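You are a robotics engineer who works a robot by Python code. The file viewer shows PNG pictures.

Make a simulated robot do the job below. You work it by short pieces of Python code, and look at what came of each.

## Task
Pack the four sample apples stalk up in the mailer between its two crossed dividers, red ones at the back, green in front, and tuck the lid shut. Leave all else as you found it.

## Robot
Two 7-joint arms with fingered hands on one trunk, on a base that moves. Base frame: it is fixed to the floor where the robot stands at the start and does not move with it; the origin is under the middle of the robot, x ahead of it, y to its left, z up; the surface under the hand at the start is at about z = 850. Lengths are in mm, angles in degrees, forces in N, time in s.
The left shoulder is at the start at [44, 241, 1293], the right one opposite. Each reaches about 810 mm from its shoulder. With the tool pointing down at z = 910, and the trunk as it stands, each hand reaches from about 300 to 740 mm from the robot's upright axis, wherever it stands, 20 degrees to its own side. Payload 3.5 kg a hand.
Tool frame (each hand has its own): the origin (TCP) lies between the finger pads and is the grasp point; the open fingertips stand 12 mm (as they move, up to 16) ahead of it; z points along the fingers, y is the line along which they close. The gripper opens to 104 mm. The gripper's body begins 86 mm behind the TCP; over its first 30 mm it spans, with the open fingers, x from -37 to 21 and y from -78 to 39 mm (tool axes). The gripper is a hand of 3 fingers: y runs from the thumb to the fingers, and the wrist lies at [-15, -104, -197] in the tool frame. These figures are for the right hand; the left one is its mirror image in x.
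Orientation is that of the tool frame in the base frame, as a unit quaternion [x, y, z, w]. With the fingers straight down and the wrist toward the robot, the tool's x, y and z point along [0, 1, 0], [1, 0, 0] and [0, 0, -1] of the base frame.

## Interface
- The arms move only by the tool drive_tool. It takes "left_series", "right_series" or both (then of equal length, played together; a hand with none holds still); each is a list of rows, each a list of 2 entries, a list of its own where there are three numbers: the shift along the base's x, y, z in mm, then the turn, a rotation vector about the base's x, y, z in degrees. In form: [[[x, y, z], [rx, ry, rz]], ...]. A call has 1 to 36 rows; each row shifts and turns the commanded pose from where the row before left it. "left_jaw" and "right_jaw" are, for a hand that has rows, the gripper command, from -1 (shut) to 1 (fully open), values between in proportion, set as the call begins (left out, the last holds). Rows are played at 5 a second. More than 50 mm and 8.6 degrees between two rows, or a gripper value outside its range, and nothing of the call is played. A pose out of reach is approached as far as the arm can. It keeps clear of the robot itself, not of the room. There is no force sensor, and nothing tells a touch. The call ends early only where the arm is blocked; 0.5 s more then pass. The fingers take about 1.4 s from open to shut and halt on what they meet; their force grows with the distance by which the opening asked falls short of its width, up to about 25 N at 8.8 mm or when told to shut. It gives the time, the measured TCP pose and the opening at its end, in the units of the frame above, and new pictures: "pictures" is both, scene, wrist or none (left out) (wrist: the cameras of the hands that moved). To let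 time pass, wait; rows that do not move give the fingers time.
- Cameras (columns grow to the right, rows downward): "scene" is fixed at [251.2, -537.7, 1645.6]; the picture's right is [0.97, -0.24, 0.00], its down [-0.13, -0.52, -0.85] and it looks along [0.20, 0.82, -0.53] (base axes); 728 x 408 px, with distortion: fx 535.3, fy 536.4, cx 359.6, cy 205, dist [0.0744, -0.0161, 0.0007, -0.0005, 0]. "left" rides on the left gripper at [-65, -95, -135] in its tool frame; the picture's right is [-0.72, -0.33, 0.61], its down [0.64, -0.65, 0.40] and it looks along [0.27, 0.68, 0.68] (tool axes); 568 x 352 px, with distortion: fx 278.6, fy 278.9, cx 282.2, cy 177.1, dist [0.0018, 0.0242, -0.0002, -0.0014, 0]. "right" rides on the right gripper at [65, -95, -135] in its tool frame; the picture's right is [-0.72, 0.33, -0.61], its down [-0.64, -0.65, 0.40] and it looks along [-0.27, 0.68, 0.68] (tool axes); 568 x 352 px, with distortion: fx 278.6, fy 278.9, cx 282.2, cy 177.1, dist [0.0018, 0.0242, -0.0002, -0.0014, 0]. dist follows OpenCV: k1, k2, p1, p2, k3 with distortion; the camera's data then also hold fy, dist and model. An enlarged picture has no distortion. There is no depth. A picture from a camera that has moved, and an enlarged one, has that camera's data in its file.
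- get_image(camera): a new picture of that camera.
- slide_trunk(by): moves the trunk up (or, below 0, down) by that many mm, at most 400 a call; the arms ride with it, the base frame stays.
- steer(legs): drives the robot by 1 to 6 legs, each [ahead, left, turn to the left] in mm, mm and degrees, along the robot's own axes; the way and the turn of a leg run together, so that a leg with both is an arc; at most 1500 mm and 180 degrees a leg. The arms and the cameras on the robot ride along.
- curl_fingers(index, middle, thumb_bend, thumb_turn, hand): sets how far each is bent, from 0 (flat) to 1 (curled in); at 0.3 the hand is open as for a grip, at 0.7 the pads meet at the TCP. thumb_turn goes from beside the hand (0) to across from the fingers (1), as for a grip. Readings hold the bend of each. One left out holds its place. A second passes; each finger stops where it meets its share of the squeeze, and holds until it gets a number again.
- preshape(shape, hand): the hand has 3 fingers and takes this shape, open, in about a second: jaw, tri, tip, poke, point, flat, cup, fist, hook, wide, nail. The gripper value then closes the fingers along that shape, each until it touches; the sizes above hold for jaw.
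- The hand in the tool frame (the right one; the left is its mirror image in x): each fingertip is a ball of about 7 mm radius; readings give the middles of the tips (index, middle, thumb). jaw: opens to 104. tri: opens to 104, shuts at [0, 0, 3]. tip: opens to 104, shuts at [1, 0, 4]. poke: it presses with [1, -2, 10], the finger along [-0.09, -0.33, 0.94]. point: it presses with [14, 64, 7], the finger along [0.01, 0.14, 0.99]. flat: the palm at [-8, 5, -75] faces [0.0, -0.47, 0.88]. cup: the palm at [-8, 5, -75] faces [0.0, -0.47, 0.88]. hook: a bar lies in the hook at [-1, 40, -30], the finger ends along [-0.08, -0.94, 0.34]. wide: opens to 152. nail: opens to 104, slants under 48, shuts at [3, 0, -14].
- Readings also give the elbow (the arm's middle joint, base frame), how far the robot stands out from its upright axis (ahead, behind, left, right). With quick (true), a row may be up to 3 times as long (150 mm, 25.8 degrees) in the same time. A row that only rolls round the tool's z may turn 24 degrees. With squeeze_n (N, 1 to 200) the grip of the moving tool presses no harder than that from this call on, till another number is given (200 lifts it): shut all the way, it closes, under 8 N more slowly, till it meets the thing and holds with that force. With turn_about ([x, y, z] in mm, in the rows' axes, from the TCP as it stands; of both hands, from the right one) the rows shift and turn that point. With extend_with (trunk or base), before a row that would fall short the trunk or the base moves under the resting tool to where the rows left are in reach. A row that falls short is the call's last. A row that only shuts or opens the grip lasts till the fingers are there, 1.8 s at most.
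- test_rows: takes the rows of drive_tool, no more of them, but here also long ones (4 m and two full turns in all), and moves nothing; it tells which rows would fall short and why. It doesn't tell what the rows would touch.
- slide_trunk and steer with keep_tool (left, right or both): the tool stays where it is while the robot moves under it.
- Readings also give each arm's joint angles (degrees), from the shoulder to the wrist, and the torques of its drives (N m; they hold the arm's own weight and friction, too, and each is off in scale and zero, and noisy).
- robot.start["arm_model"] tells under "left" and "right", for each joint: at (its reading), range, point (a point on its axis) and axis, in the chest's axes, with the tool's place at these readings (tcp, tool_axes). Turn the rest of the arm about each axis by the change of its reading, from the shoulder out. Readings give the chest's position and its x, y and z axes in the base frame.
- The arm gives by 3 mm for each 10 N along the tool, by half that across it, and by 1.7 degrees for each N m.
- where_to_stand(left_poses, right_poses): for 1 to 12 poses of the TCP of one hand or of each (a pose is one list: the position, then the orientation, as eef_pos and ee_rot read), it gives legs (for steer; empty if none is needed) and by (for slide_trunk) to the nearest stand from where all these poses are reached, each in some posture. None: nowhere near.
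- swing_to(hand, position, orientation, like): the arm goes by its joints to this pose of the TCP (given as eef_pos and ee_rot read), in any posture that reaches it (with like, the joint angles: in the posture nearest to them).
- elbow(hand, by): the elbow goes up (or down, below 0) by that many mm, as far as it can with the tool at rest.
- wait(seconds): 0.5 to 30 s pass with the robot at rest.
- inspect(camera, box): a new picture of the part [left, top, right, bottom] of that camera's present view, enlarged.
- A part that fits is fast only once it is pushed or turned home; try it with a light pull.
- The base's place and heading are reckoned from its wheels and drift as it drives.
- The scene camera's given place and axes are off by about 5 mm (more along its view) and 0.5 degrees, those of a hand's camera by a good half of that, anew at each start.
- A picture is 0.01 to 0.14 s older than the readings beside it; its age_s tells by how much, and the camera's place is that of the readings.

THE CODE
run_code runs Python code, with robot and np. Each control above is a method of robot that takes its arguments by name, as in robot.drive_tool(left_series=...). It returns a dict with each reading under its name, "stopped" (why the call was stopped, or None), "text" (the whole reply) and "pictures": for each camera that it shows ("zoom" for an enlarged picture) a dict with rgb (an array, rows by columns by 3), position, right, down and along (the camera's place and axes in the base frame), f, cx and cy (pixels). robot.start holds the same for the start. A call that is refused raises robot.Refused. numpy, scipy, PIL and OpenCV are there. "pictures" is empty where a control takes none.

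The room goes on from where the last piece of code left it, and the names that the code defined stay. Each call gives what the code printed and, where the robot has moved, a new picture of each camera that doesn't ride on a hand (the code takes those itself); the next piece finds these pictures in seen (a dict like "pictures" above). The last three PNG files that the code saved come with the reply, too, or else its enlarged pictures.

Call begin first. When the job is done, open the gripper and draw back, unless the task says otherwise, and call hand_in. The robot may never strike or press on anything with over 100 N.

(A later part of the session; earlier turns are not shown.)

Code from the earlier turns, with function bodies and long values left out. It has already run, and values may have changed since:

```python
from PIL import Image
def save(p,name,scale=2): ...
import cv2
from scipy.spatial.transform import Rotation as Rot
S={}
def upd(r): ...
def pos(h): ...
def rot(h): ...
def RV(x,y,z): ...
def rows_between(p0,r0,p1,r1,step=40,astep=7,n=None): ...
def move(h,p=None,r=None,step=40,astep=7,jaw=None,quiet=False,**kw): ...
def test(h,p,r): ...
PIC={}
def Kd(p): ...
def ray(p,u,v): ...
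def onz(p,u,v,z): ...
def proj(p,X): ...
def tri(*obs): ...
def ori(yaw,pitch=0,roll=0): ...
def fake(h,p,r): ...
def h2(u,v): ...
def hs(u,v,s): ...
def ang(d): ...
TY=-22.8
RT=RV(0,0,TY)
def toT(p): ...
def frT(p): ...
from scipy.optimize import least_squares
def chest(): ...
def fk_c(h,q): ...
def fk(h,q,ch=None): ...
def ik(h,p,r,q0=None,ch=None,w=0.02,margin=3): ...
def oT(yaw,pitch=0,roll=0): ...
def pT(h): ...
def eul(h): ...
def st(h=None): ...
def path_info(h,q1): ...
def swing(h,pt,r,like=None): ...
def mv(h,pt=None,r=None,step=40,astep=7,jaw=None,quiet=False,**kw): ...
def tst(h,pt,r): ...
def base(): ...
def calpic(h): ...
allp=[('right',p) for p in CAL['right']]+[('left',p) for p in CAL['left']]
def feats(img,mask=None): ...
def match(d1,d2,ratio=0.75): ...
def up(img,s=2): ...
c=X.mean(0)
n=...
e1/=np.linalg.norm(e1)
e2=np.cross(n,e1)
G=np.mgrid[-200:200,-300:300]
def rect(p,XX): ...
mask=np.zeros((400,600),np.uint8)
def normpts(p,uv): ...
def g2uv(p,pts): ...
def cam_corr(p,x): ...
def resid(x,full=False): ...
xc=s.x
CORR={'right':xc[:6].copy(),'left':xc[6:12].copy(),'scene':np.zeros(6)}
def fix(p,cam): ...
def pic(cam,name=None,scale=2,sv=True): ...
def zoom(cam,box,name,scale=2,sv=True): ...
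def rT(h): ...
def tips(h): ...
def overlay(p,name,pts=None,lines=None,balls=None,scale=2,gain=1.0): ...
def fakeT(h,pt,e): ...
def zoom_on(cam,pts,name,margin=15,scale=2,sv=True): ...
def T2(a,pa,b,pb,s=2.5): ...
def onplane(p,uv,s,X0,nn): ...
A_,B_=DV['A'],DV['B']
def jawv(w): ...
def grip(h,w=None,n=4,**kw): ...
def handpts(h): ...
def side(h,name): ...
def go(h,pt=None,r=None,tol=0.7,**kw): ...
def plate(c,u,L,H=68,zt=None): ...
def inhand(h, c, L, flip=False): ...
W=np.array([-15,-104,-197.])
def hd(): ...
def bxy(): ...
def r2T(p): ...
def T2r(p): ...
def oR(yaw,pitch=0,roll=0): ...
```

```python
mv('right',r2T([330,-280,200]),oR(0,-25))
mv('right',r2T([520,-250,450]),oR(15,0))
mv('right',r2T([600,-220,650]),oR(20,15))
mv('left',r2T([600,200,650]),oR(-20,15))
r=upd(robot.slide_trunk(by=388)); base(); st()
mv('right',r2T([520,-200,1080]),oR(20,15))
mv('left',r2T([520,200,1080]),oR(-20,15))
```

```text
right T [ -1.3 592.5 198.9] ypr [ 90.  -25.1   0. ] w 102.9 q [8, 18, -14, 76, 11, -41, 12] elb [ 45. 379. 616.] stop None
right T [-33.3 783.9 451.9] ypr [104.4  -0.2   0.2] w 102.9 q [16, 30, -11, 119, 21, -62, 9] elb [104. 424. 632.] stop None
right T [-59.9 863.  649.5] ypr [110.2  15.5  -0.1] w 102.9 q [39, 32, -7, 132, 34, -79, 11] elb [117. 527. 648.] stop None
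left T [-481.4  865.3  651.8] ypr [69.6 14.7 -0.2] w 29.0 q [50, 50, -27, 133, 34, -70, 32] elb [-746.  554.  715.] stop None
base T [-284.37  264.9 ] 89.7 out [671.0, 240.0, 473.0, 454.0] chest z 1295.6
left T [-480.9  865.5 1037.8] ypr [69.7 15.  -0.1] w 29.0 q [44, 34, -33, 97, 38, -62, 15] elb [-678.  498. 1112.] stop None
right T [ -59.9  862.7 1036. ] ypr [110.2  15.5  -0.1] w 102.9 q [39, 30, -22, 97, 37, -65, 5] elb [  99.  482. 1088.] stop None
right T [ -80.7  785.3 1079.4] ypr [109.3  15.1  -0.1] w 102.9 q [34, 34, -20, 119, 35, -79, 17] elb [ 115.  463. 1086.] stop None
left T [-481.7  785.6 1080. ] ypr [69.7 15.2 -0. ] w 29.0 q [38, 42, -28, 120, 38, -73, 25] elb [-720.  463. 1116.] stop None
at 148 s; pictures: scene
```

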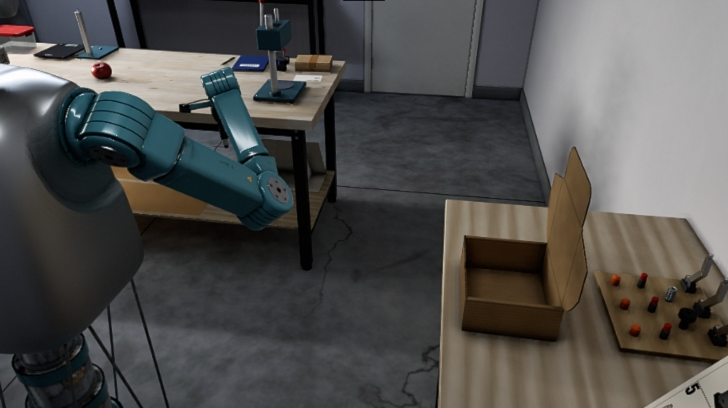

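```python
nn=n+xc[12]*0.01*e1+xc[13]*0.01*e2; nn/=np.linalg.norm(nn); cc=c+xc[14]*n
PO_c=toT(cc); PO_n=toT(nn); PO_1=np.cross([0,0,1],PO_n); PO_1/=np.linalg.norm(PO_1); PO_2=np.cross(PO_n,PO_1)
PO_X=PO_c+G[1][...,None]*PO_1-G[0][...,None]*PO_2
REF=[]
for k,(h,p) in enumerate(allp):
    o,M=cam_corr(p,CORR[h]+xc[15+6*k:21+6*k]); q=dict(p); q['position']=toT(o); q['right'],q['down'],q['along']=toT(M.T)
    kp,de=feats(rect(q,PO_X)[0],mask); REF.append((np.array([x.pt for x in kp]),de))
OT=np.zeros(3)
def toT(p): return RT.inv().apply(np.array(p,float)-OT)
def frT(p): return RT.apply(p)+OT
def fix(p,cam):
    p=dict(p); o,M=cam_corr(p,CORR[cam]); p['cam']=cam
    if cam=='scene':
        R_=RV(0,0,22.8); p['position']=R_.apply(o); p['right'],p['down'],p['along']=R_.apply(M.T)
    else:
        p['position']=toT(o); p['right'],p['down'],p['along']=RT.inv().apply(M.T)
    return p
def g2X(pts): pts=np.array(pts); return PO_c+(pts[:,0:1]-300)*PO_1-(pts[:,1:2]-200)*PO_2
def localize(cams=('left','right'),apply=True):
    global RT,OT,TY
    obs=[]
    for h in cams:
        p=pic(h,'loc_'+h,sv=False); kp,de=feats(rect(p,PO_X)[0])
        if de is None: continue
        kp=np.array([x.pt for x in kp]); A=[];Bq=[]
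        for rk,rd in REF:
            for i,j in match(de,rd,0.7): A.append(kp[i]);Bq.append(rk[j])
        if len(A)<30: continue
        A=np.array(A);Bq=np.array(Bq); H,inl=cv2.findHomography(A,Bq,cv2.RANSAC,1.5); inl=inl.ravel()>0
        if inl.sum()>=30: obs.append((p,proj(p,g2X(A[inl])),g2X(Bq[inl])))
    b=bxy()
    def f(x):
        Ri=RV(0,0,-x[2]); return np.concatenate([(proj(p,Ri.apply(X-b-[x[0],x[1],0])+b+[0,0,x[3]])-uv).ravel() for p,uv,X in obs])
    s=least_squares(f,np.zeros(4)); x=s.x; print('drift',x,'n',[len(o[1]) for o in obs],'rms',np.std(s.fun))
    if apply:
        bw=frT(b); TY=TY-x[2]; RT=RV(0,0,TY); OT=bw-RT.apply(b+[x[0],x[1],0])
def goto(X,Y,H,**kw):
    legs=[]; dh=(H-hd()+180)%360-180
    if abs(dh)>0.5: legs.append([0,0,float(dh)])
    d=RV(0,0,-(hd()+(dh if legs else 0))).apply(np.array([X,Y,0.])-bxy())
    if np.linalg.norm(d)>3: legs.append([float(d[0]),float(d[1]),0])
    r=upd(robot.steer(legs=legs,**kw)); base()
    if r['stopped']: print('STOPPED',r['stopped'])
    return r
goto(-284,265,0); goto(60,100,0); st()
localize(('left',),False); localize(('right',),False); localize()
pic('left','l9'); pic('right','r11')
```

```text
base T [-281.45  263.63] 0.9000000000000021 out [593.0, 240.0, 509.0, 473.0] chest z 1294.6
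base T [53.88 98.91] -0.1999999999999993 out [594.0, 240.0, 509.0, 473.0] chest z 1295.0
left T [ 578.4  296.6 1079.7] ypr [-20.4  15.1  -0. ] w 29.0 q [38, 42, -28, 120, 39, -73, 25] elb [ 257.  530. 1119.] stop None
right T [ 578.5 -103.4 1080.8] ypr [19.6 15.   0. ] w 102.9 q [34, 34, -20, 119, 35, -79, 17] elb [ 249. -301. 1084.] stop None
drift [ 0.74  3.96  0.14 -0.06] n [2858] rms 0.1981984155117505
drift [-0.79  4.24  0.17 -0.03] n [3333] rms 0.20113440117537587
drift [-0.6   3.9   0.18 -0.29] n [2855, 3281] rms 0.243097663684126
at 155 s; pictures: scene, l9.png, r11.png
```

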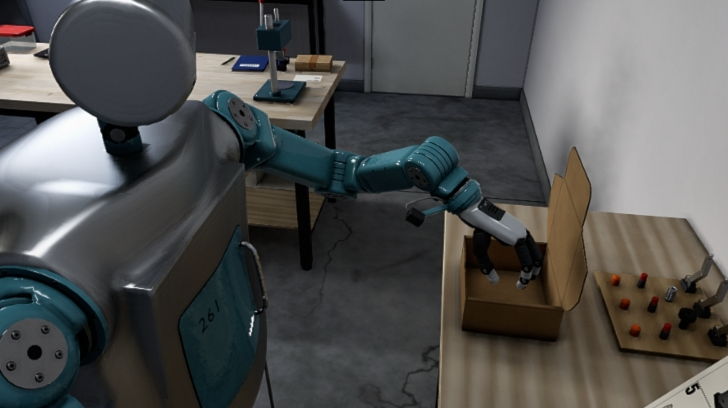

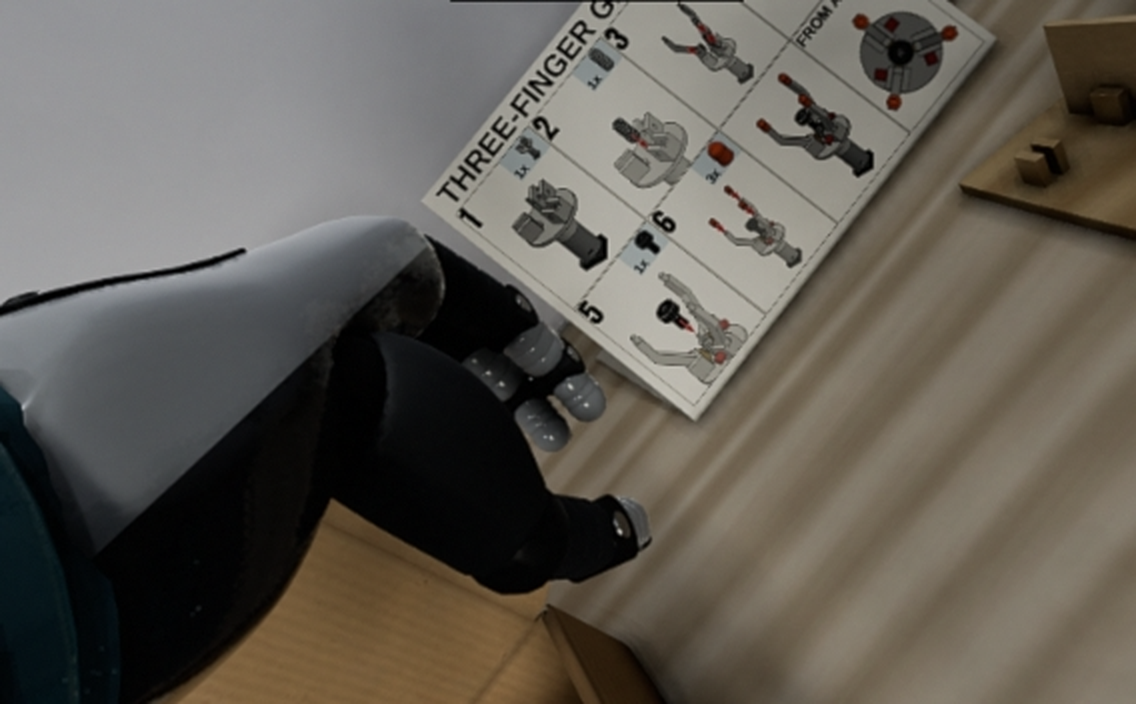

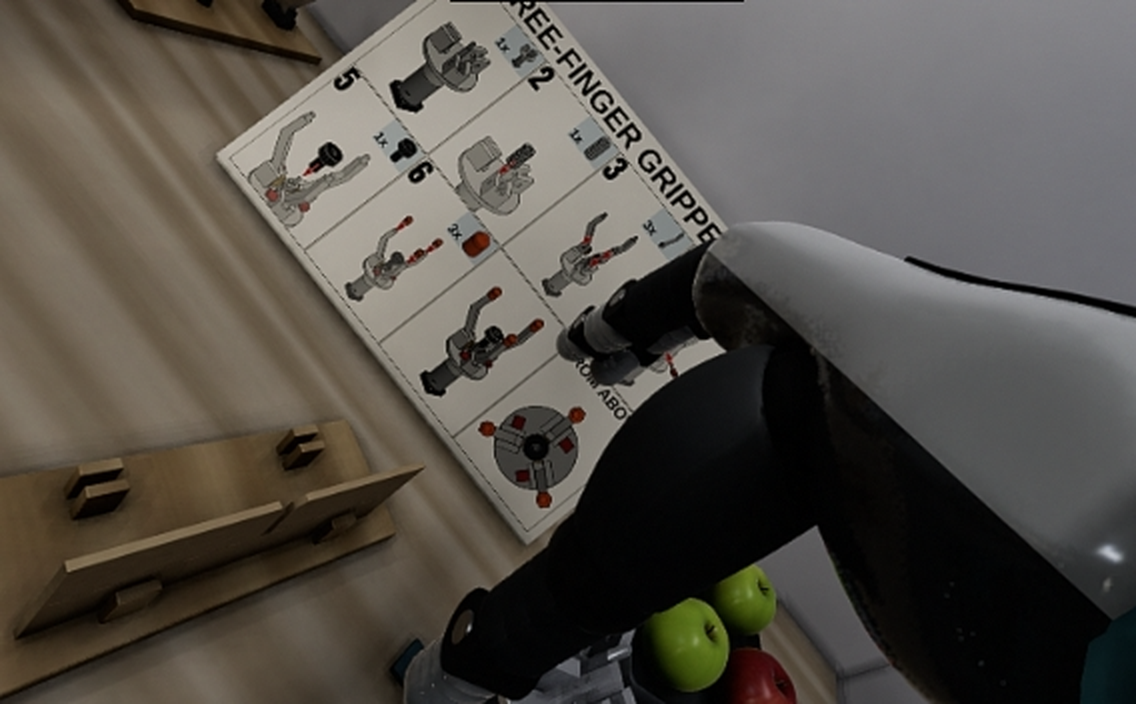

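```python
a,b=PIC['l7'],PIC['r7']
u_,n_=A_['u'],A_['n']
def rk(X): d=np.array(X)-A_['c']; return np.array([d@u_,d@n_,X[2]])
for pa,pb in [((909,320),(171,369)),((954,211),(177,504)),((681,294),(446,364))]:
    X,e=T2(a,pa,b,pb,2); print(X,rk(X),e)
mv('left',[560,150,1030],oT(-65,5))
zl=zoom_on('left',[[520,50,860],[740,-10,860],[500,-50,860],[700,-110,860],[690,-70,933],[530,-20,933]],'rkl',scale=2.5)
mv('right',[560,-130,1080],oT(45,-5))
zr=zoom_on('right',[[520,50,860],[740,-10,860],[500,-50,860],[700,-110,860],[690,-70,933],[530,-20,933]],'rkr',scale=2.5)
```

```text
[532.68  45.44 863.41] [-99.    17.99 863.41] [1.1, 1.1]
[508.72 -38.7  861.76] [-98.16 -69.49 861.76] [1.0, 1.0]
[719.93 -10.79 863.27] [ 96.51  17.06 863.27] [2.4, 2.4]
left T [ 558.4  150.  1028.8] ypr [-65.    5.    0.1] w 29.0 q [53, 24, -46, 95, 64, -73, -16] elb [ 327.  447. 1124.] stop None
right T [ 560.3 -129.8 1080.4] ypr [44.9 -5.1  0. ] w 102.9 q [50, 37, -25, 101, 63, -94, -10] elb [ 300. -311. 1140.] stop None
at 158 s; pictures: scene, rkl.png, rkr.png
```

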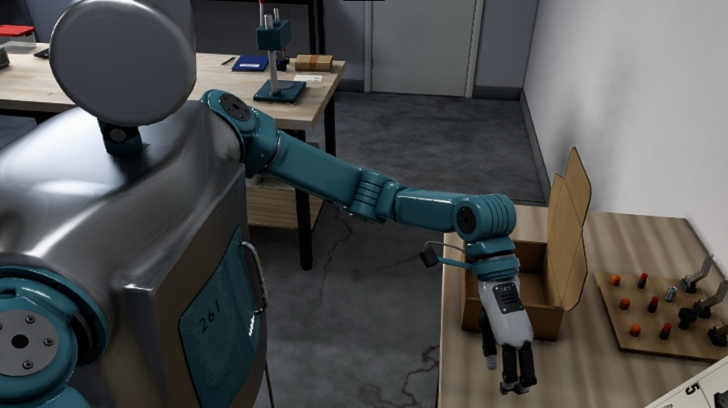

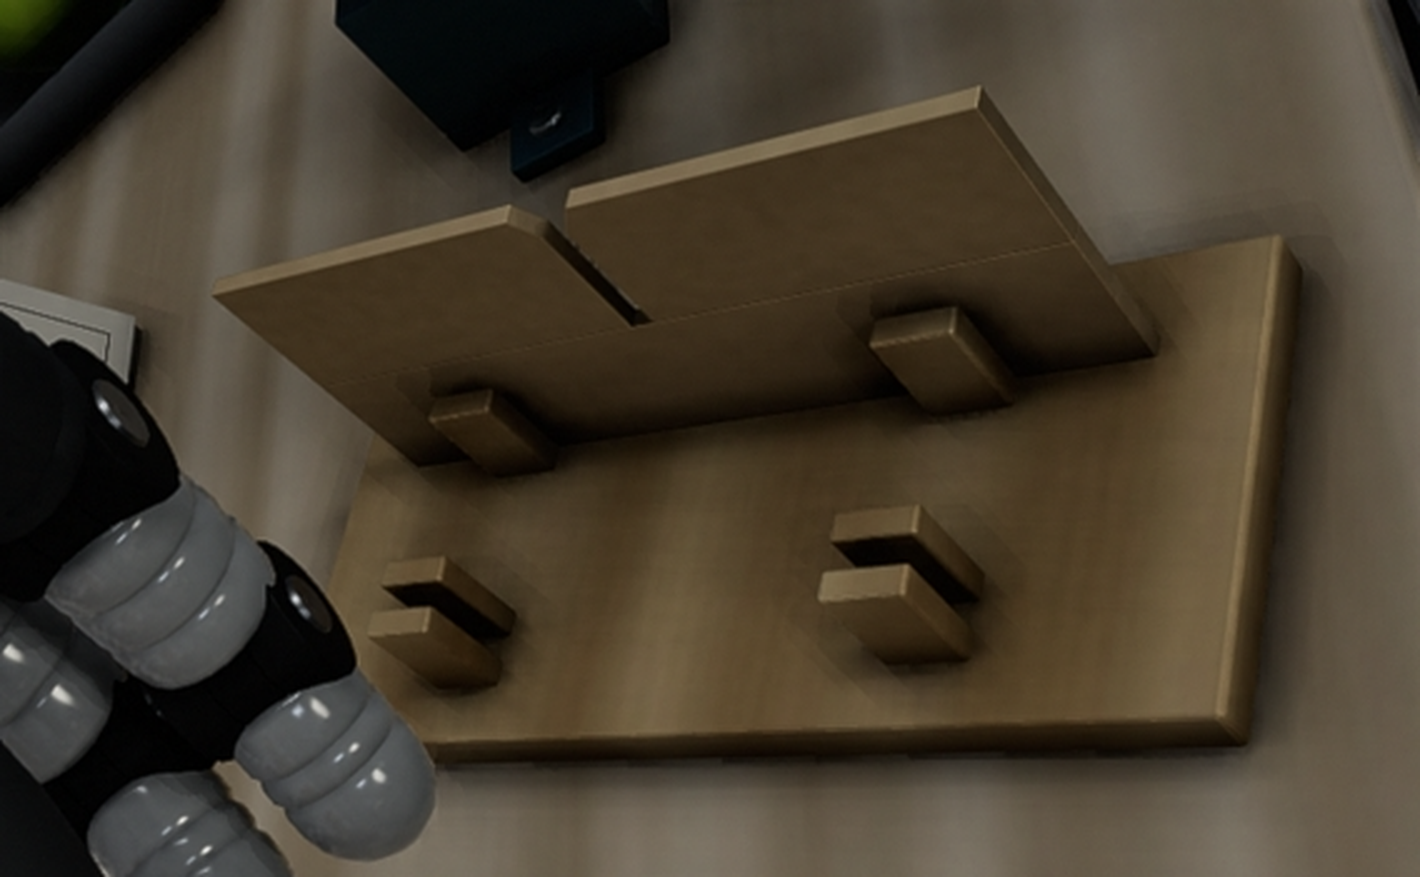

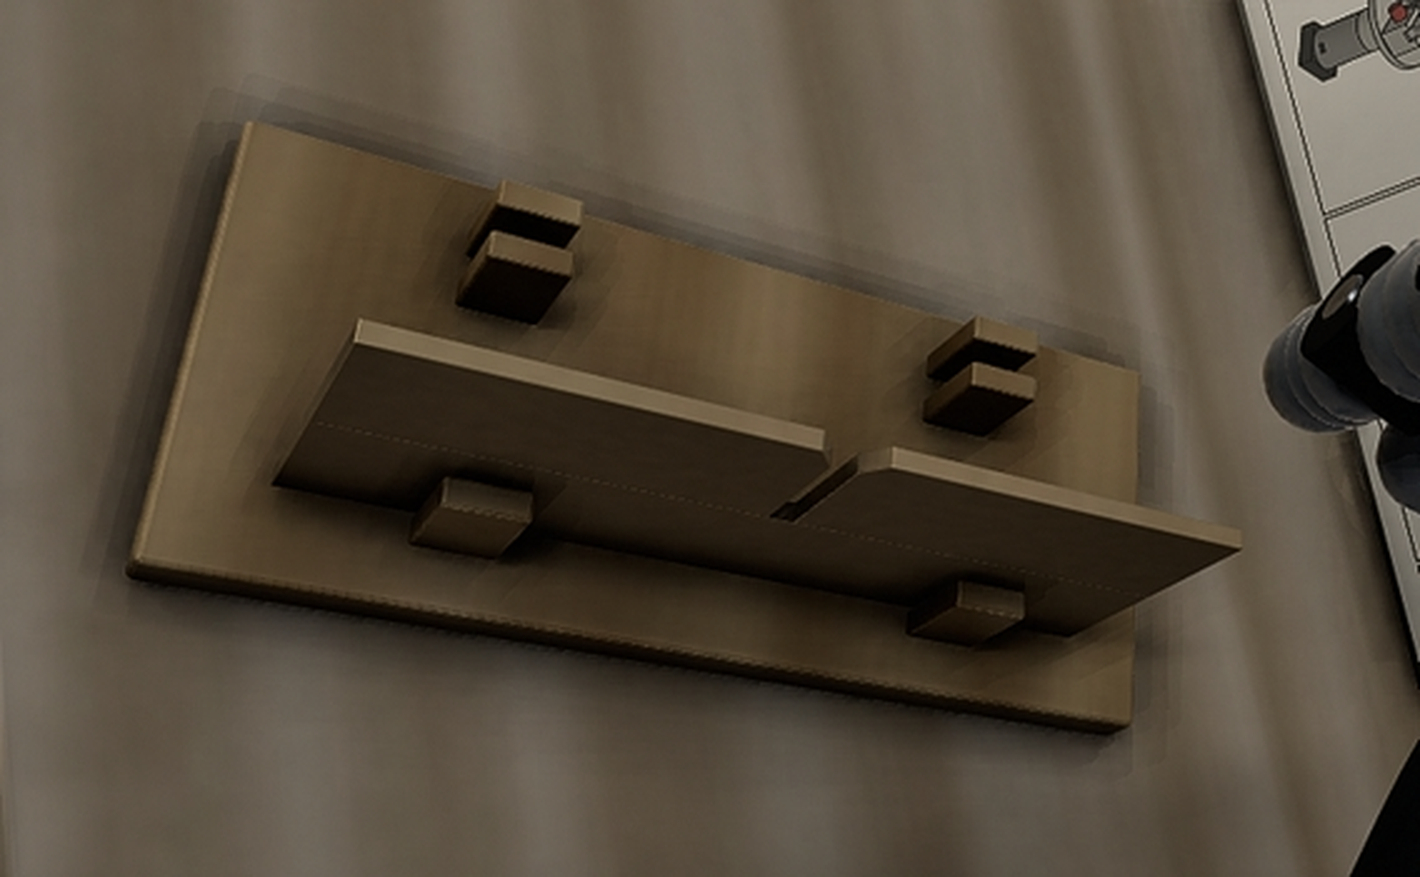

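```python
for pa,pb in [((906,566),(492,208+0)),((908,596),(503,181)),((820,601),(582,202)),((920,506),(487,255)),((428,633),(978,316))]:
    X,e=T2(zl,pa,zr,pb); print(X,rk(X),e)
def RK(a,b,z): return np.array([*(A_['c']+a*u_+b*n_)[:2],z])
mv('right',[560,-190,1080],oT(45,5))
zr=zoom_on('right',[[520,50,860],[740,-10,860],[500,-50,860],[700,-110,860]],'rkr0',sv=False)
upd(robot.preshape(shape='poke',hand='left')); print(S['left_fingertips'])
mv('left',RK(-72,0,980),oT(-16.4,0))
go('left',RK(-72,0,881),step=20); print([rk(t) for t in tips('left')])
pic('left','l10')
```

```text
[567.97  17.71 885.3 ] [-57.34   1.39 885.3 ] [0.4, 0.4]
[569.49  23.18 885.26] [-57.44   7.07 885.26] [1.6, 1.6]
[583.77  19.1  886.03] [-42.59   7.19 886.03] [1.2, 1.2]
[564.95   7.63 885.92] [-57.4   -9.13 885.92] [1.1, 1.1]
[665.26  -4.56 885.31] [ 42.26   7.56 885.31] [1.5, 1.5]
right T [ 559.7 -190.5 1080.3] ypr [45.2  5.  -0.1] w 102.9 q [39, 46, -12, 101, 72, -84, -21] elb [ 247. -349. 1135.] stop None
[[-1.8, 6.7, 4.8], [9.1, -2.6, -44.5], [-11.6, 0.9, -38.2]]
left T [554.9  19.6 981.4] ypr [-16.2  -0.2  -0.2] w 0.0 q [51, -3, -58, 85, 13, -85, 46] elb [ 331.  300. 1101.] stop None
left T [553.8  19.1 880.9] ypr [-16.3  -0.1  -0.2] w 0.0 q [49, -2, -70, 73, 12, -69, 53] elb [ 324.  306. 1087.] stop None
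[array([-70.62,  -2.99, 877.9 ]), array([-75.55,   8.38, 927.37]), array([-74.33,  -6.04, 921.22])]
at 165 s; pictures: scene, l10.png
```

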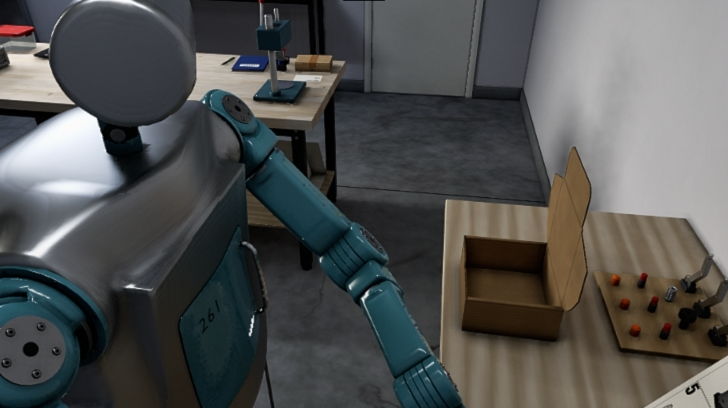

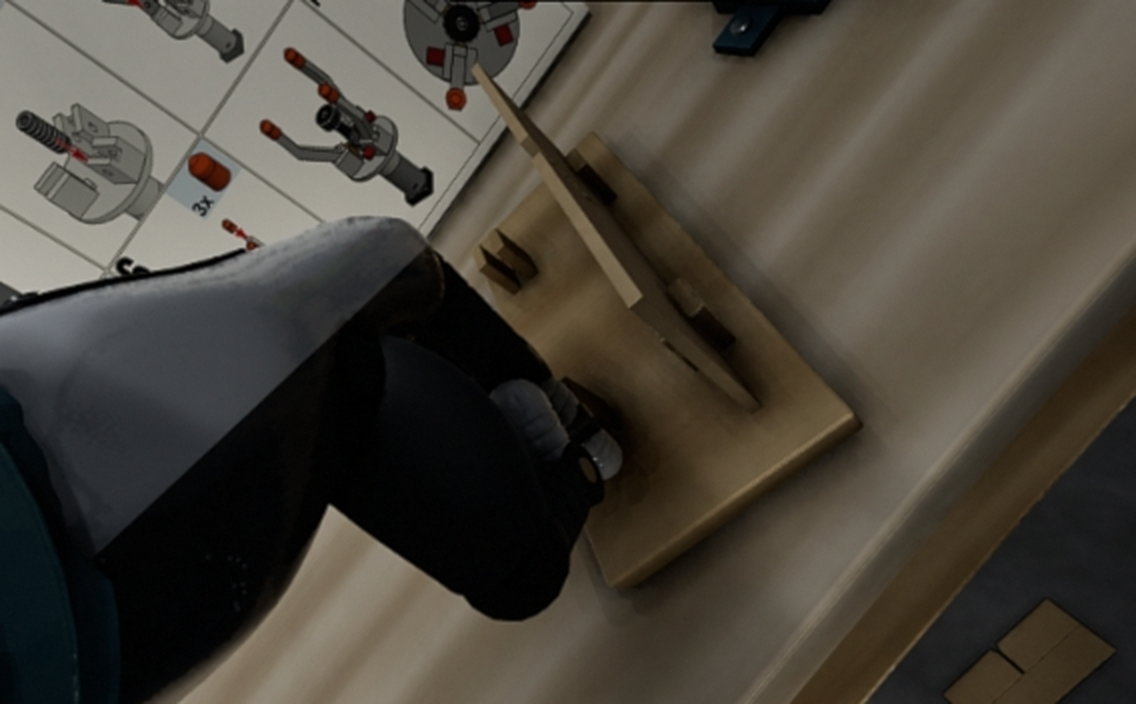

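```python
rkpts=[[520,50,860],[740,-10,860],[500,-50,860],[700,-110,860]]
z0=zoom_on('right',rkpts,'z0',sv=False)
for k in range(3):
    mv('left',pT('left')+4*u_,quiet=True); print(rk(pT('left')),S['left_fingertips'][0],S['left_joint torques'])
z1=zoom_on('right',rkpts,'z1',sv=False)
mv('left',RK(-72,0,881))
Image.fromarray(np.vstack([z0['rgb'],z1['rgb'],np.clip(128+2*(z1['rgb'].astype(int)-z0['rgb']),0,255).astype(np.uint8)])).save('diff.png')
```

```text
[-68.93  -0.74 880.7 ] [-2.0, 0.3, 3.3] [13.45, -3.77, 2.79, 3.62, -0.38, 0.33, 0.04]
[-64.79  -0.57 881.9 ] [-2.0, 0.3, 3.3] [13.53, -3.28, 2.85, 3.29, -0.45, 0.34, 0.05]
[-61.28  -1.7  880.3 ] [-1.9, 0.4, 2.7] [13.04, -2.24, 2.81, 3.25, -0.54, 0.29, 0.08]
left T [554.7  21.9 881.2] ypr [-16.3   0.1  -0.2] w 0.0 q [53, 0, -76, 73, 17, -68, 58] elb [ 338.  315. 1102.] stop None
at 169 s; pictures: scene, diff.png
```

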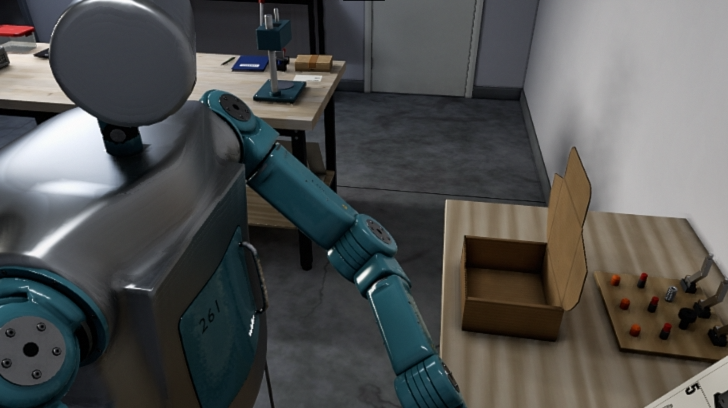

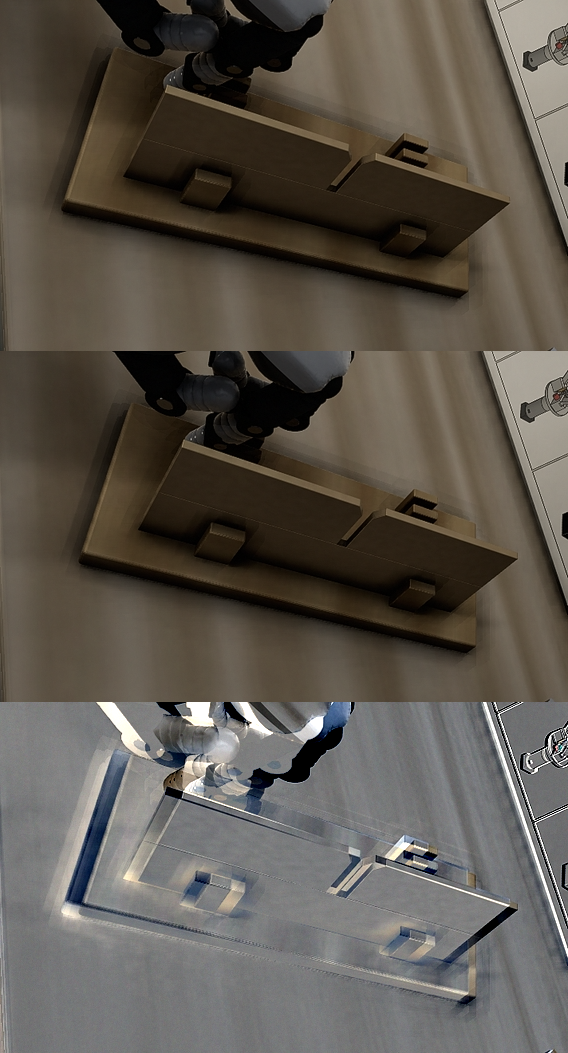

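```python
RACK0=dict(c=RK(-1,-25.7,864),yaw=-16.4)
mv('left',RK(-72,0,1000)); mv('left',[540,330,1030],oT(0,0))
for sh in ('tri','tip','nail','jaw'):
    upd(robot.preshape(shape=sh,hand='left')); print(sh)
    grip('left',30,n=6); grip('left',8,n=4)
def curl(h,f=None,t=None,turn=None,i=None,m=None):
    kw={}
    if f is not None: kw.update(index=f,middle=f)
    if i is not None: kw['index']=i
    if m is not None: kw['middle']=m
    if t is not None: kw['thumb_bend']=t
    if turn is not None: kw['thumb_turn']=turn
    r=upd(robot.curl_fingers(hand=h,**kw)); print(h,'curl',kw,S[h+'_fingertips'],S[h+'_bend']); return r
ims=[]
curl('left',0.42,0.7,1)
curl('left',0.42,0.85,1); ims.append(side('left','tmp'))
curl('left',0.42,0.92,1); ims.append(side('left','tmp'))
curl('left',0.42,0.5,1)
curl('left',0.8,0.5,1); ims.append(side('left','tmp'))
curl('left',0.88,0.45,1); ims.append(side('left','tmp'))
Image.fromarray(np.vstack([np.hstack(ims[:2]),np.hstack(ims[2:])])).save('side.png')
```

```text
left T [ 554.1   20.7 1001.3] ypr [-16.4  -0.2  -0.2] w 0.0 q [62, 1, -69, 86, 25, -84, 56] elb [ 366.  321. 1144.] stop None
left T [ 539.5  330.3 1029.5] ypr [ 0.1  0.1 -0.2] w 0.0 q [51, 50, -51, 120, 38, -84, 56] elb [ 270.  560. 1163.] stop None
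tri
left w 27.1 [[-7.8, 22.0, 4.2], [9.1, 21.9, 3.8], [-0.1, -21.9, 3.4]] [0.58, 0.58, 0.6, 1.0] None
left w 6.0 [[-8.7, 11.2, 4.3], [9.2, 11.9, 4.5], [-0.3, -12.2, 3.0]] [0.66, 0.66, 0.67, 1.0] None
tip
left w 28.8 [[0.3, 21.5, 4.1], [8.9, -4.2, -47.5], [-0.4, -22.5, 3.0]] [0.58, 0.93, 0.59, 1.0] None
left w 8.4 [[-0.9, 11.1, 3.8], [9.4, -4.4, -49.7], [-0.1, -10.7, 3.5]] [0.67, 0.94, 0.67, 1.0] None
nail
left w 29.8 [[-2.3, 22.4, -13.7], [9.0, -4.2, -46.7], [-1.4, -22.8, -14.7]] [0.71, 0.93, 0.5, 1.0] None
left w 8.3 [[-4.9, 12.1, -13.3], [9.0, -4.2, -46.7], [-2.7, -11.5, -15.6]] [0.74, 0.93, 0.5, 1.0] None
jaw
left w 27.7 [[-6.4, 22.4, 4.3], [10.8, 21.8, 3.6], [0.0, -22.5, 2.8]] [0.59, 0.58, 0.59, 1.0] None
left w 9.2 [[-6.4, 11.5, 4.4], [11.2, 11.3, 4.0], [-0.4, -12.1, 2.6]] [0.67, 0.67, 0.66, 1.0] None
left curl {'index': 0.42, 'middle': 0.42, 'thumb_bend': 0.7, 'thumb_turn': 1} [[-5.9, 43.5, 3.8], [10.9, 43.2, 4.1], [0.1, -7.5, 3.3]] [0.42, 0.42, 0.7, 1.0]
left curl {'index': 0.42, 'middle': 0.42, 'thumb_bend': 0.85, 'thumb_turn': 1} [[-5.9, 43.5, 3.8], [10.9, 43.2, 4.1], [-6.6, 17.6, -10.7]] [0.42, 0.42, 0.85, 1.0]
left curl {'index': 0.42, 'middle': 0.42, 'thumb_bend': 0.92, 'thumb_turn': 1} [[-5.9, 43.5, 3.8], [10.9, 43.2, 4.1], [-13.7, 26.6, -21.1]] [0.42, 0.42, 0.94, 0.7]
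left curl {'index': 0.42, 'middle': 0.42, 'thumb_bend': 0.5, 'thumb_turn': 1} [[-5.9, 43.5, 3.8], [10.9, 43.2, 4.1], [-0.7, -33.9, 3.0]] [0.42, 0.42, 0.51, 1.0]
left curl {'index': 0.8, 'middle': 0.8, 'thumb_bend': 0.5, 'thumb_turn': 1} [[-4.8, -9.9, -11.3], [9.9, -5.4, -14.3], [0.1, -34.0, 3.4]] [0.79, 0.78, 0.55, 1.0]
left curl {'index': 0.88, 'middle': 0.88, 'thumb_bend': 0.45, 'thumb_turn': 1} [[-4.6, -17.3, -31.9], [9.1, -14.2, -34.6], [-0.2, -40.3, 3.5]] [0.87, 0.88, 0.39, 1.0]
at 200 s; pictures: scene, side.png
```

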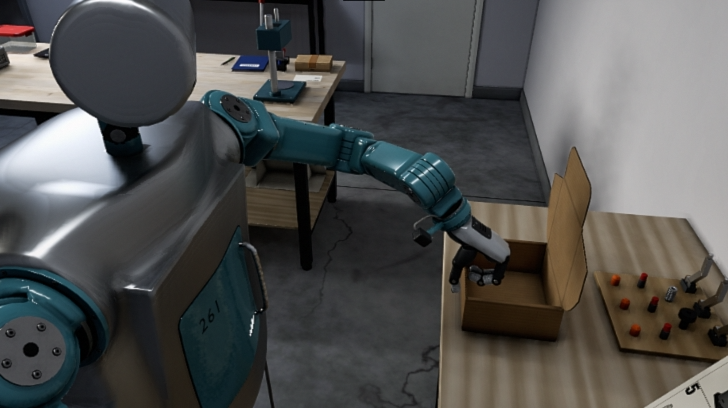

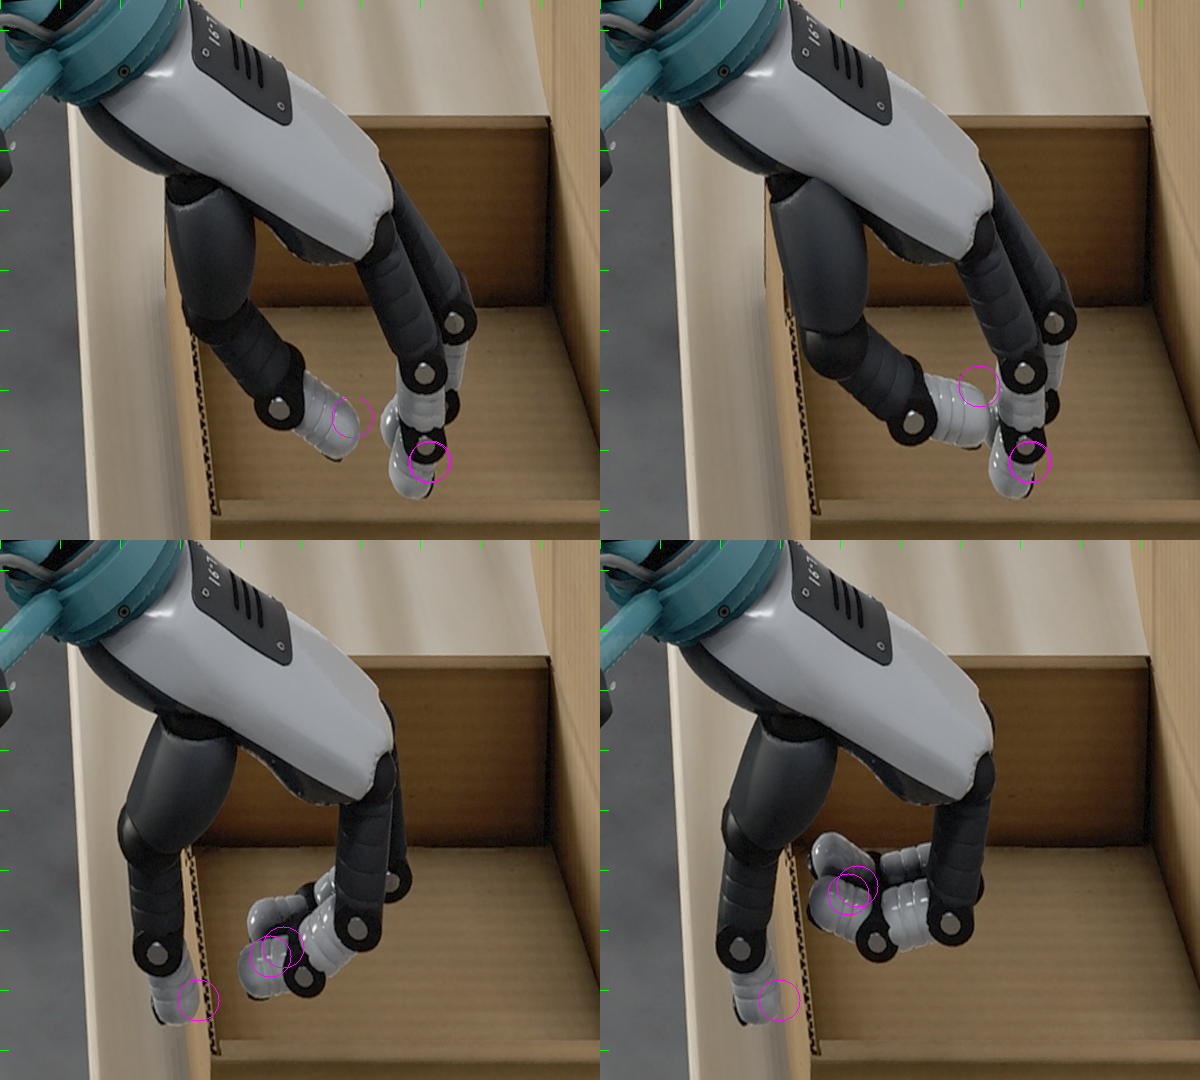

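```python
upd(robot.preshape(shape='jaw',hand='left'))
mv('left',[560,290,1080],oT(-20,15)); mv('right',[570,-120,1080],oT(20,15))
goto(10,170,0); localize()
mv('left',[560,170,1030],oT(-65,5)); mv('right',[560,-130,1080],oT(45,-5))
pts=[[520,50,860],[740,-10,860],[500,-50,860],[700,-110,860],[690,-70,933],[530,-20,933]]
zl=zoom_on('left',pts,'rkl',scale=2.5); zr=zoom_on('right',pts,'rkr',scale=2.5)
```

```text
left T [ 560.6  290.2 1079.7] ypr [-20.1  15.    0.1] w 97.4 q [52, 54, -50, 124, 39, -65, 42] elb [ 262.  573. 1176.] stop None
right T [ 569.9 -120.4 1079.3] ypr [19.8 15.   0.1] w 102.9 q [31, 37, -16, 121, 39, -78, 16] elb [ 239. -310. 1086.] stop None
base T [ 15.69 167.36] -0.016135749116784837 out [585.0, 240.0, 544.0, 491.0] chest z 1293.9
drift [-2.69 -0.64  0.06 -1.63] n [1985, 2592] rms 0.39607016319672256
left T [ 558.1  169.2 1030.2] ypr [-64.8   5.2  -0.1] w 97.4 q [68, 19, -62, 78, 73, -61, -16] elb [ 326.  484. 1175.] stop None
right T [ 560.  -130.7 1081. ] ypr [44.9 -4.8  0.1] w 102.9 q [56, 39, -24, 83, 66, -91, -25] elb [ 262. -251. 1163.] stop None
at 213 s; pictures: scene, rkl.png, rkr.png
```

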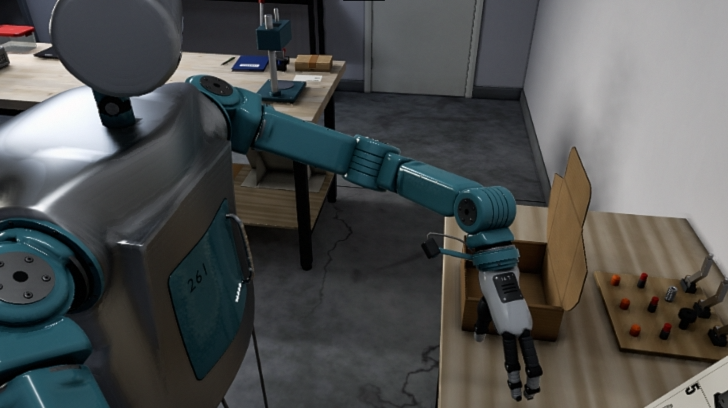

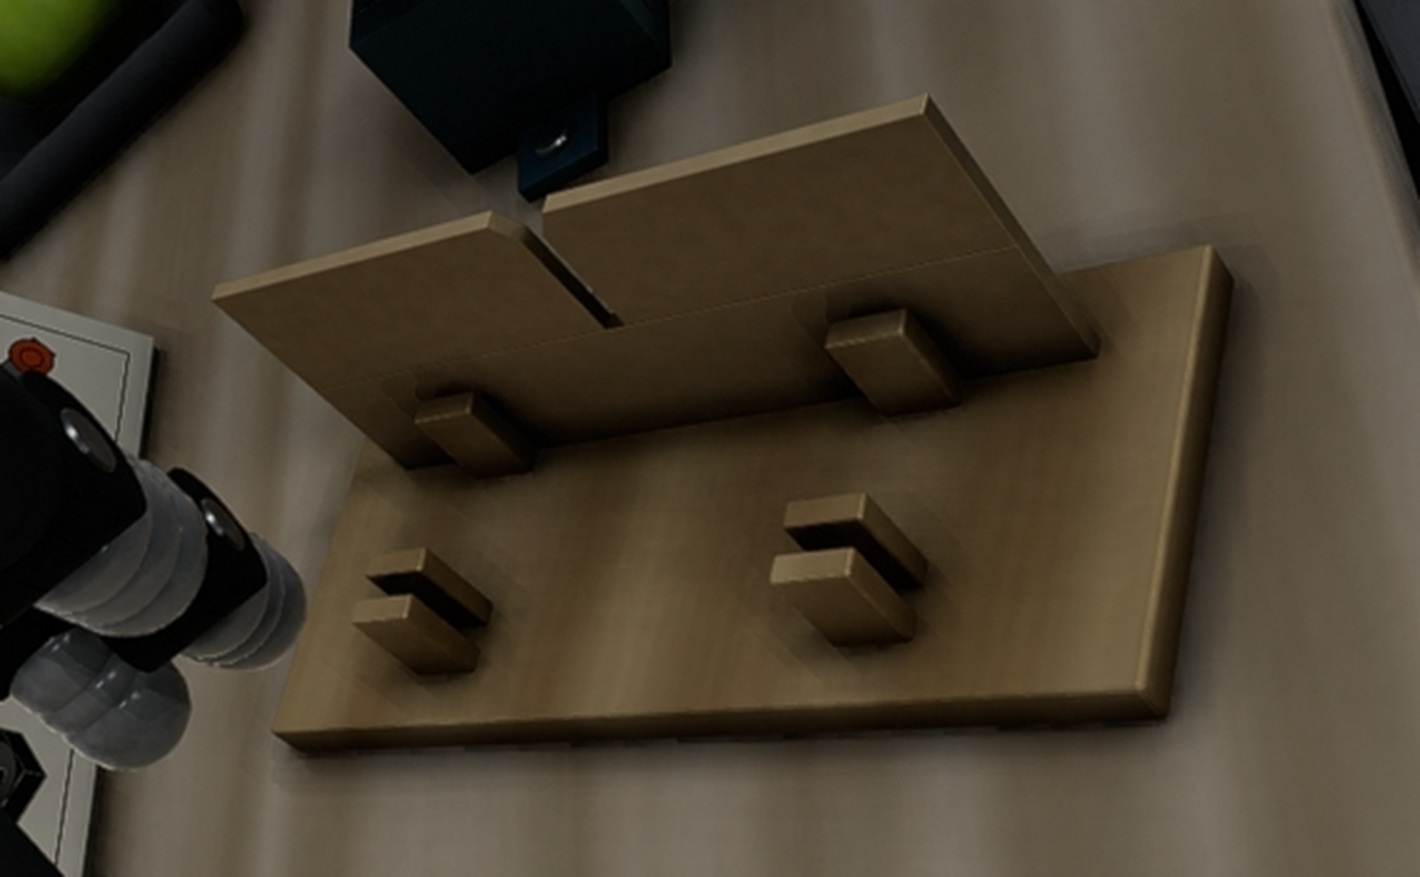

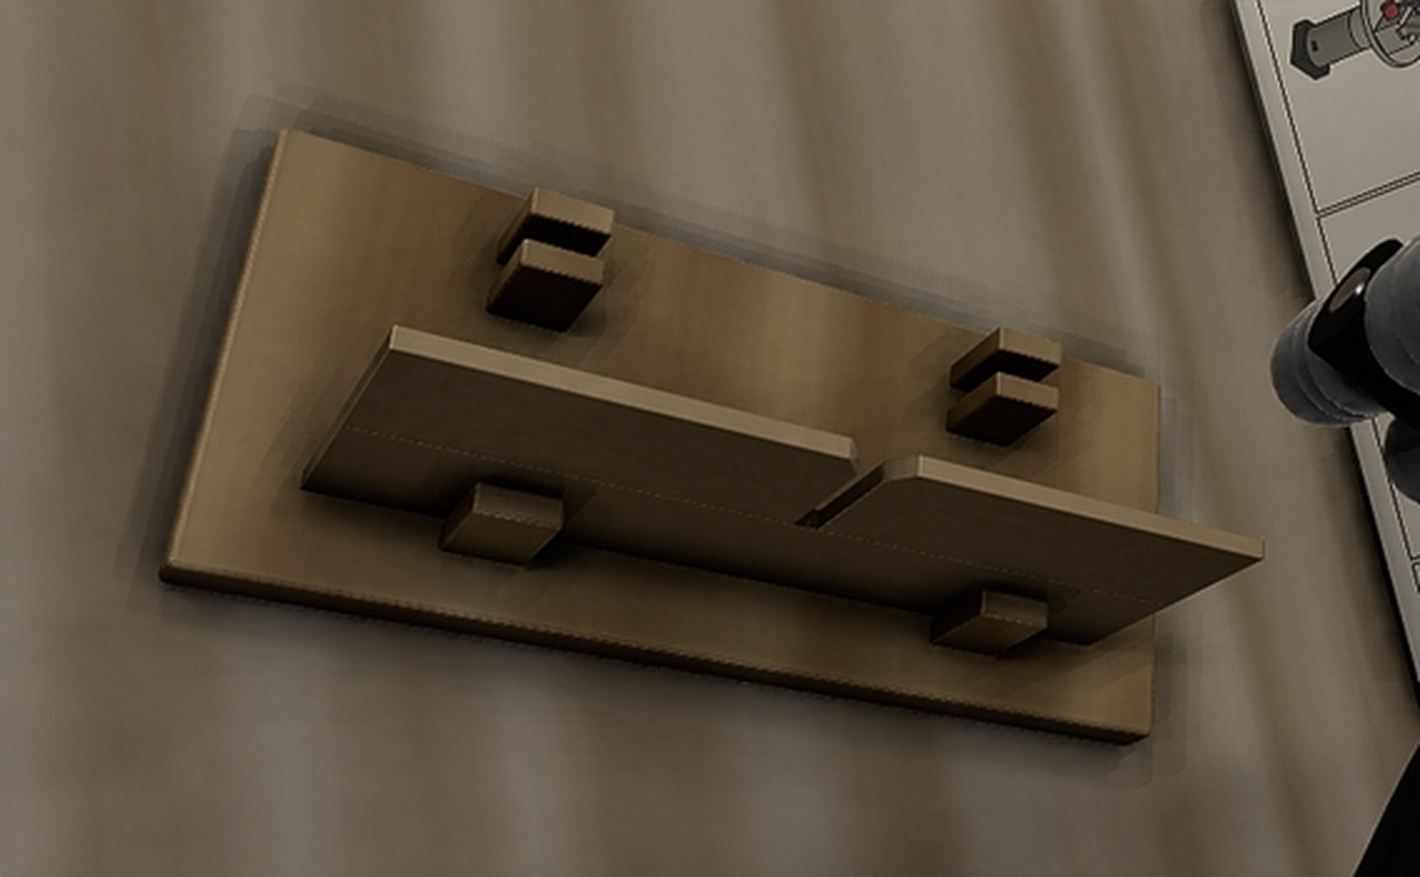

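```python
Q={}
for nme,pa,pb in [('n+',(920,111),(394,325)),('n-',(928,94),(389,348)),('f+',(213,298),(1262,541)),('f-',(219,286),(1263,560))]:
    Q[nme],e=T2(zl,pa,zr,pb); print(nme,Q[nme],e)
Bn=(Q['n+']+Q['n-'])/2; Bf=(Q['f+']+Q['f-'])/2; ub=Bf-Bn; ub[2]=0; ub/=np.linalg.norm(ub); nb=np.array([-ub[1],ub[0],0]); print(Bn,ang(ub))
def frame(x,y,z): return Rot.from_matrix(np.array([x,y,z]).T)
Zv=np.array([0,0,1.])
RB=frame(Zv,-nb,ub)*RV(14,0,0)     # tool rotation in T
inner=np.array([0,-28.4,-40.7])      # plate inner end, thumb-side face, in tool
Pin=Bn+2*nb; Pin[2]=907
PB=Pin-RB.apply(inner); print(PB,'wrist',PB+RB.apply(W))
for q0 in ([20,10,-20,90,90,-40,0],[30,20,-40,90,120,-60,-20],[40,40,-60,80,140,-60,-40]):
    q,e=ik('right',frT(PB),RT*RB,q0); print(q,e,toT(fk('right',q)[2][3]))
tst('right',PB-ub*80+[0,0,100],RT*RB)
```

```text
n+ [535.11 -24.75 930.81] [1.0, 1.0]
n- [533.91 -28.33 930.21] [1.3, 1.3]
f+ [690.37 -72.19 930.38] [1.2, 1.2]
f- [689.85 -75.93 929.69] [1.3, 1.3]
[534.51 -26.54 930.51] -16.983214732818816
[574.26 -55.11 907.  ] wrist [382.94  59.01 892.  ]
[ 14.52 -10.86  -9.84  58.69  68.09  56.78  22.42] 0.024050415899092802 [ 137.28   -9.72 1007.65]
[ 16.68  -3.73 -23.55  58.69  82.88  64.56  20.11] 0.027141791686716602 [ 147.1   -40.34 1005.69]
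[ 21.16   3.55 -39.62  58.68  98.54  73.77  20.24] 0.024815508591982685 [ 165.75  -71.85 1010.66]
every row is in reach
right fingertips at the last pose, as now bent (base frame): [[426.0, -280.0, 1013.0], [425.0, -282.0, 996.0], [474.0, -174.0, 1007.0]]
at 215 s; pictures: scene
```

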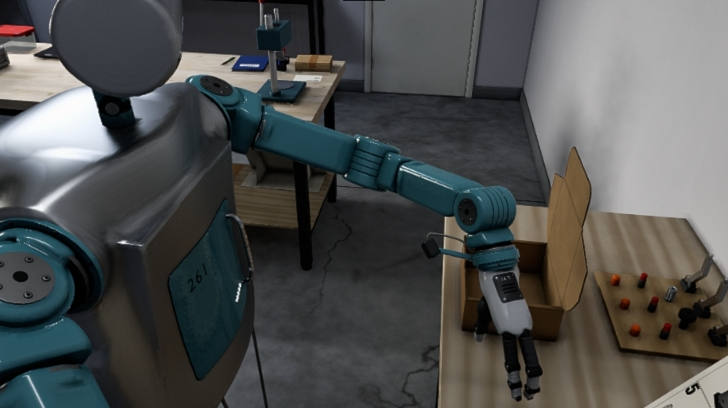

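```python
mv('left',[590,190,1030],oT(-75,5))
curl('right',0.58,0.45,1)
mv('right',PB-ub*80+[0,0,110],RT*RB)
go('right',PB-ub*75,RT*RB,step=25)
print(tips('right'))
pic('left','l10'); pic('right','r10')
```

```text
left T [ 589.4  189.9 1031. ] ypr [-75.4   4.8  -0.2] w 97.4 q [71, 14, -59, 59, 85, -66, -42] elb [ 336.  456. 1191.] stop None
right curl {'index': 0.58, 'middle': 0.58, 'thumb_bend': 0.45, 'thumb_turn': 1} [[7.5, 30.5, 6.1], [-10.9, 25.0, 4.0], [0.3, -41.0, 3.1]] [0.5, 0.56, 0.46, 0.99]
right T [ 497.8  -30.5 1017.3] ypr [-92.8   0.2  90.3] w 49.8 q [4, 4, -35, 101, -85, -76, 172] elb [ 79. -77. 989.] stop None
!! ['right hand out of reach, approached as far as the arm can: row 1 (row 1: joint 7 at its end (1 is at the shoulder); short by 16.0 mm and 0.0 degrees)']
right T [ 498.5  -30.4 1010.4] ypr [-92.7   0.2  90.1] w 49.8 q [1, 0, -30, 99, -90, -70, 173] elb [ 64. -55. 991.] stop None
[[ 501.61  -54.38 1016.2 ]
 [ 501.21  -54.73  999.2 ]
 [ 503.63    9.48 1010.54]]
at 228 s; pictures: scene, l10.png, r10.png
```

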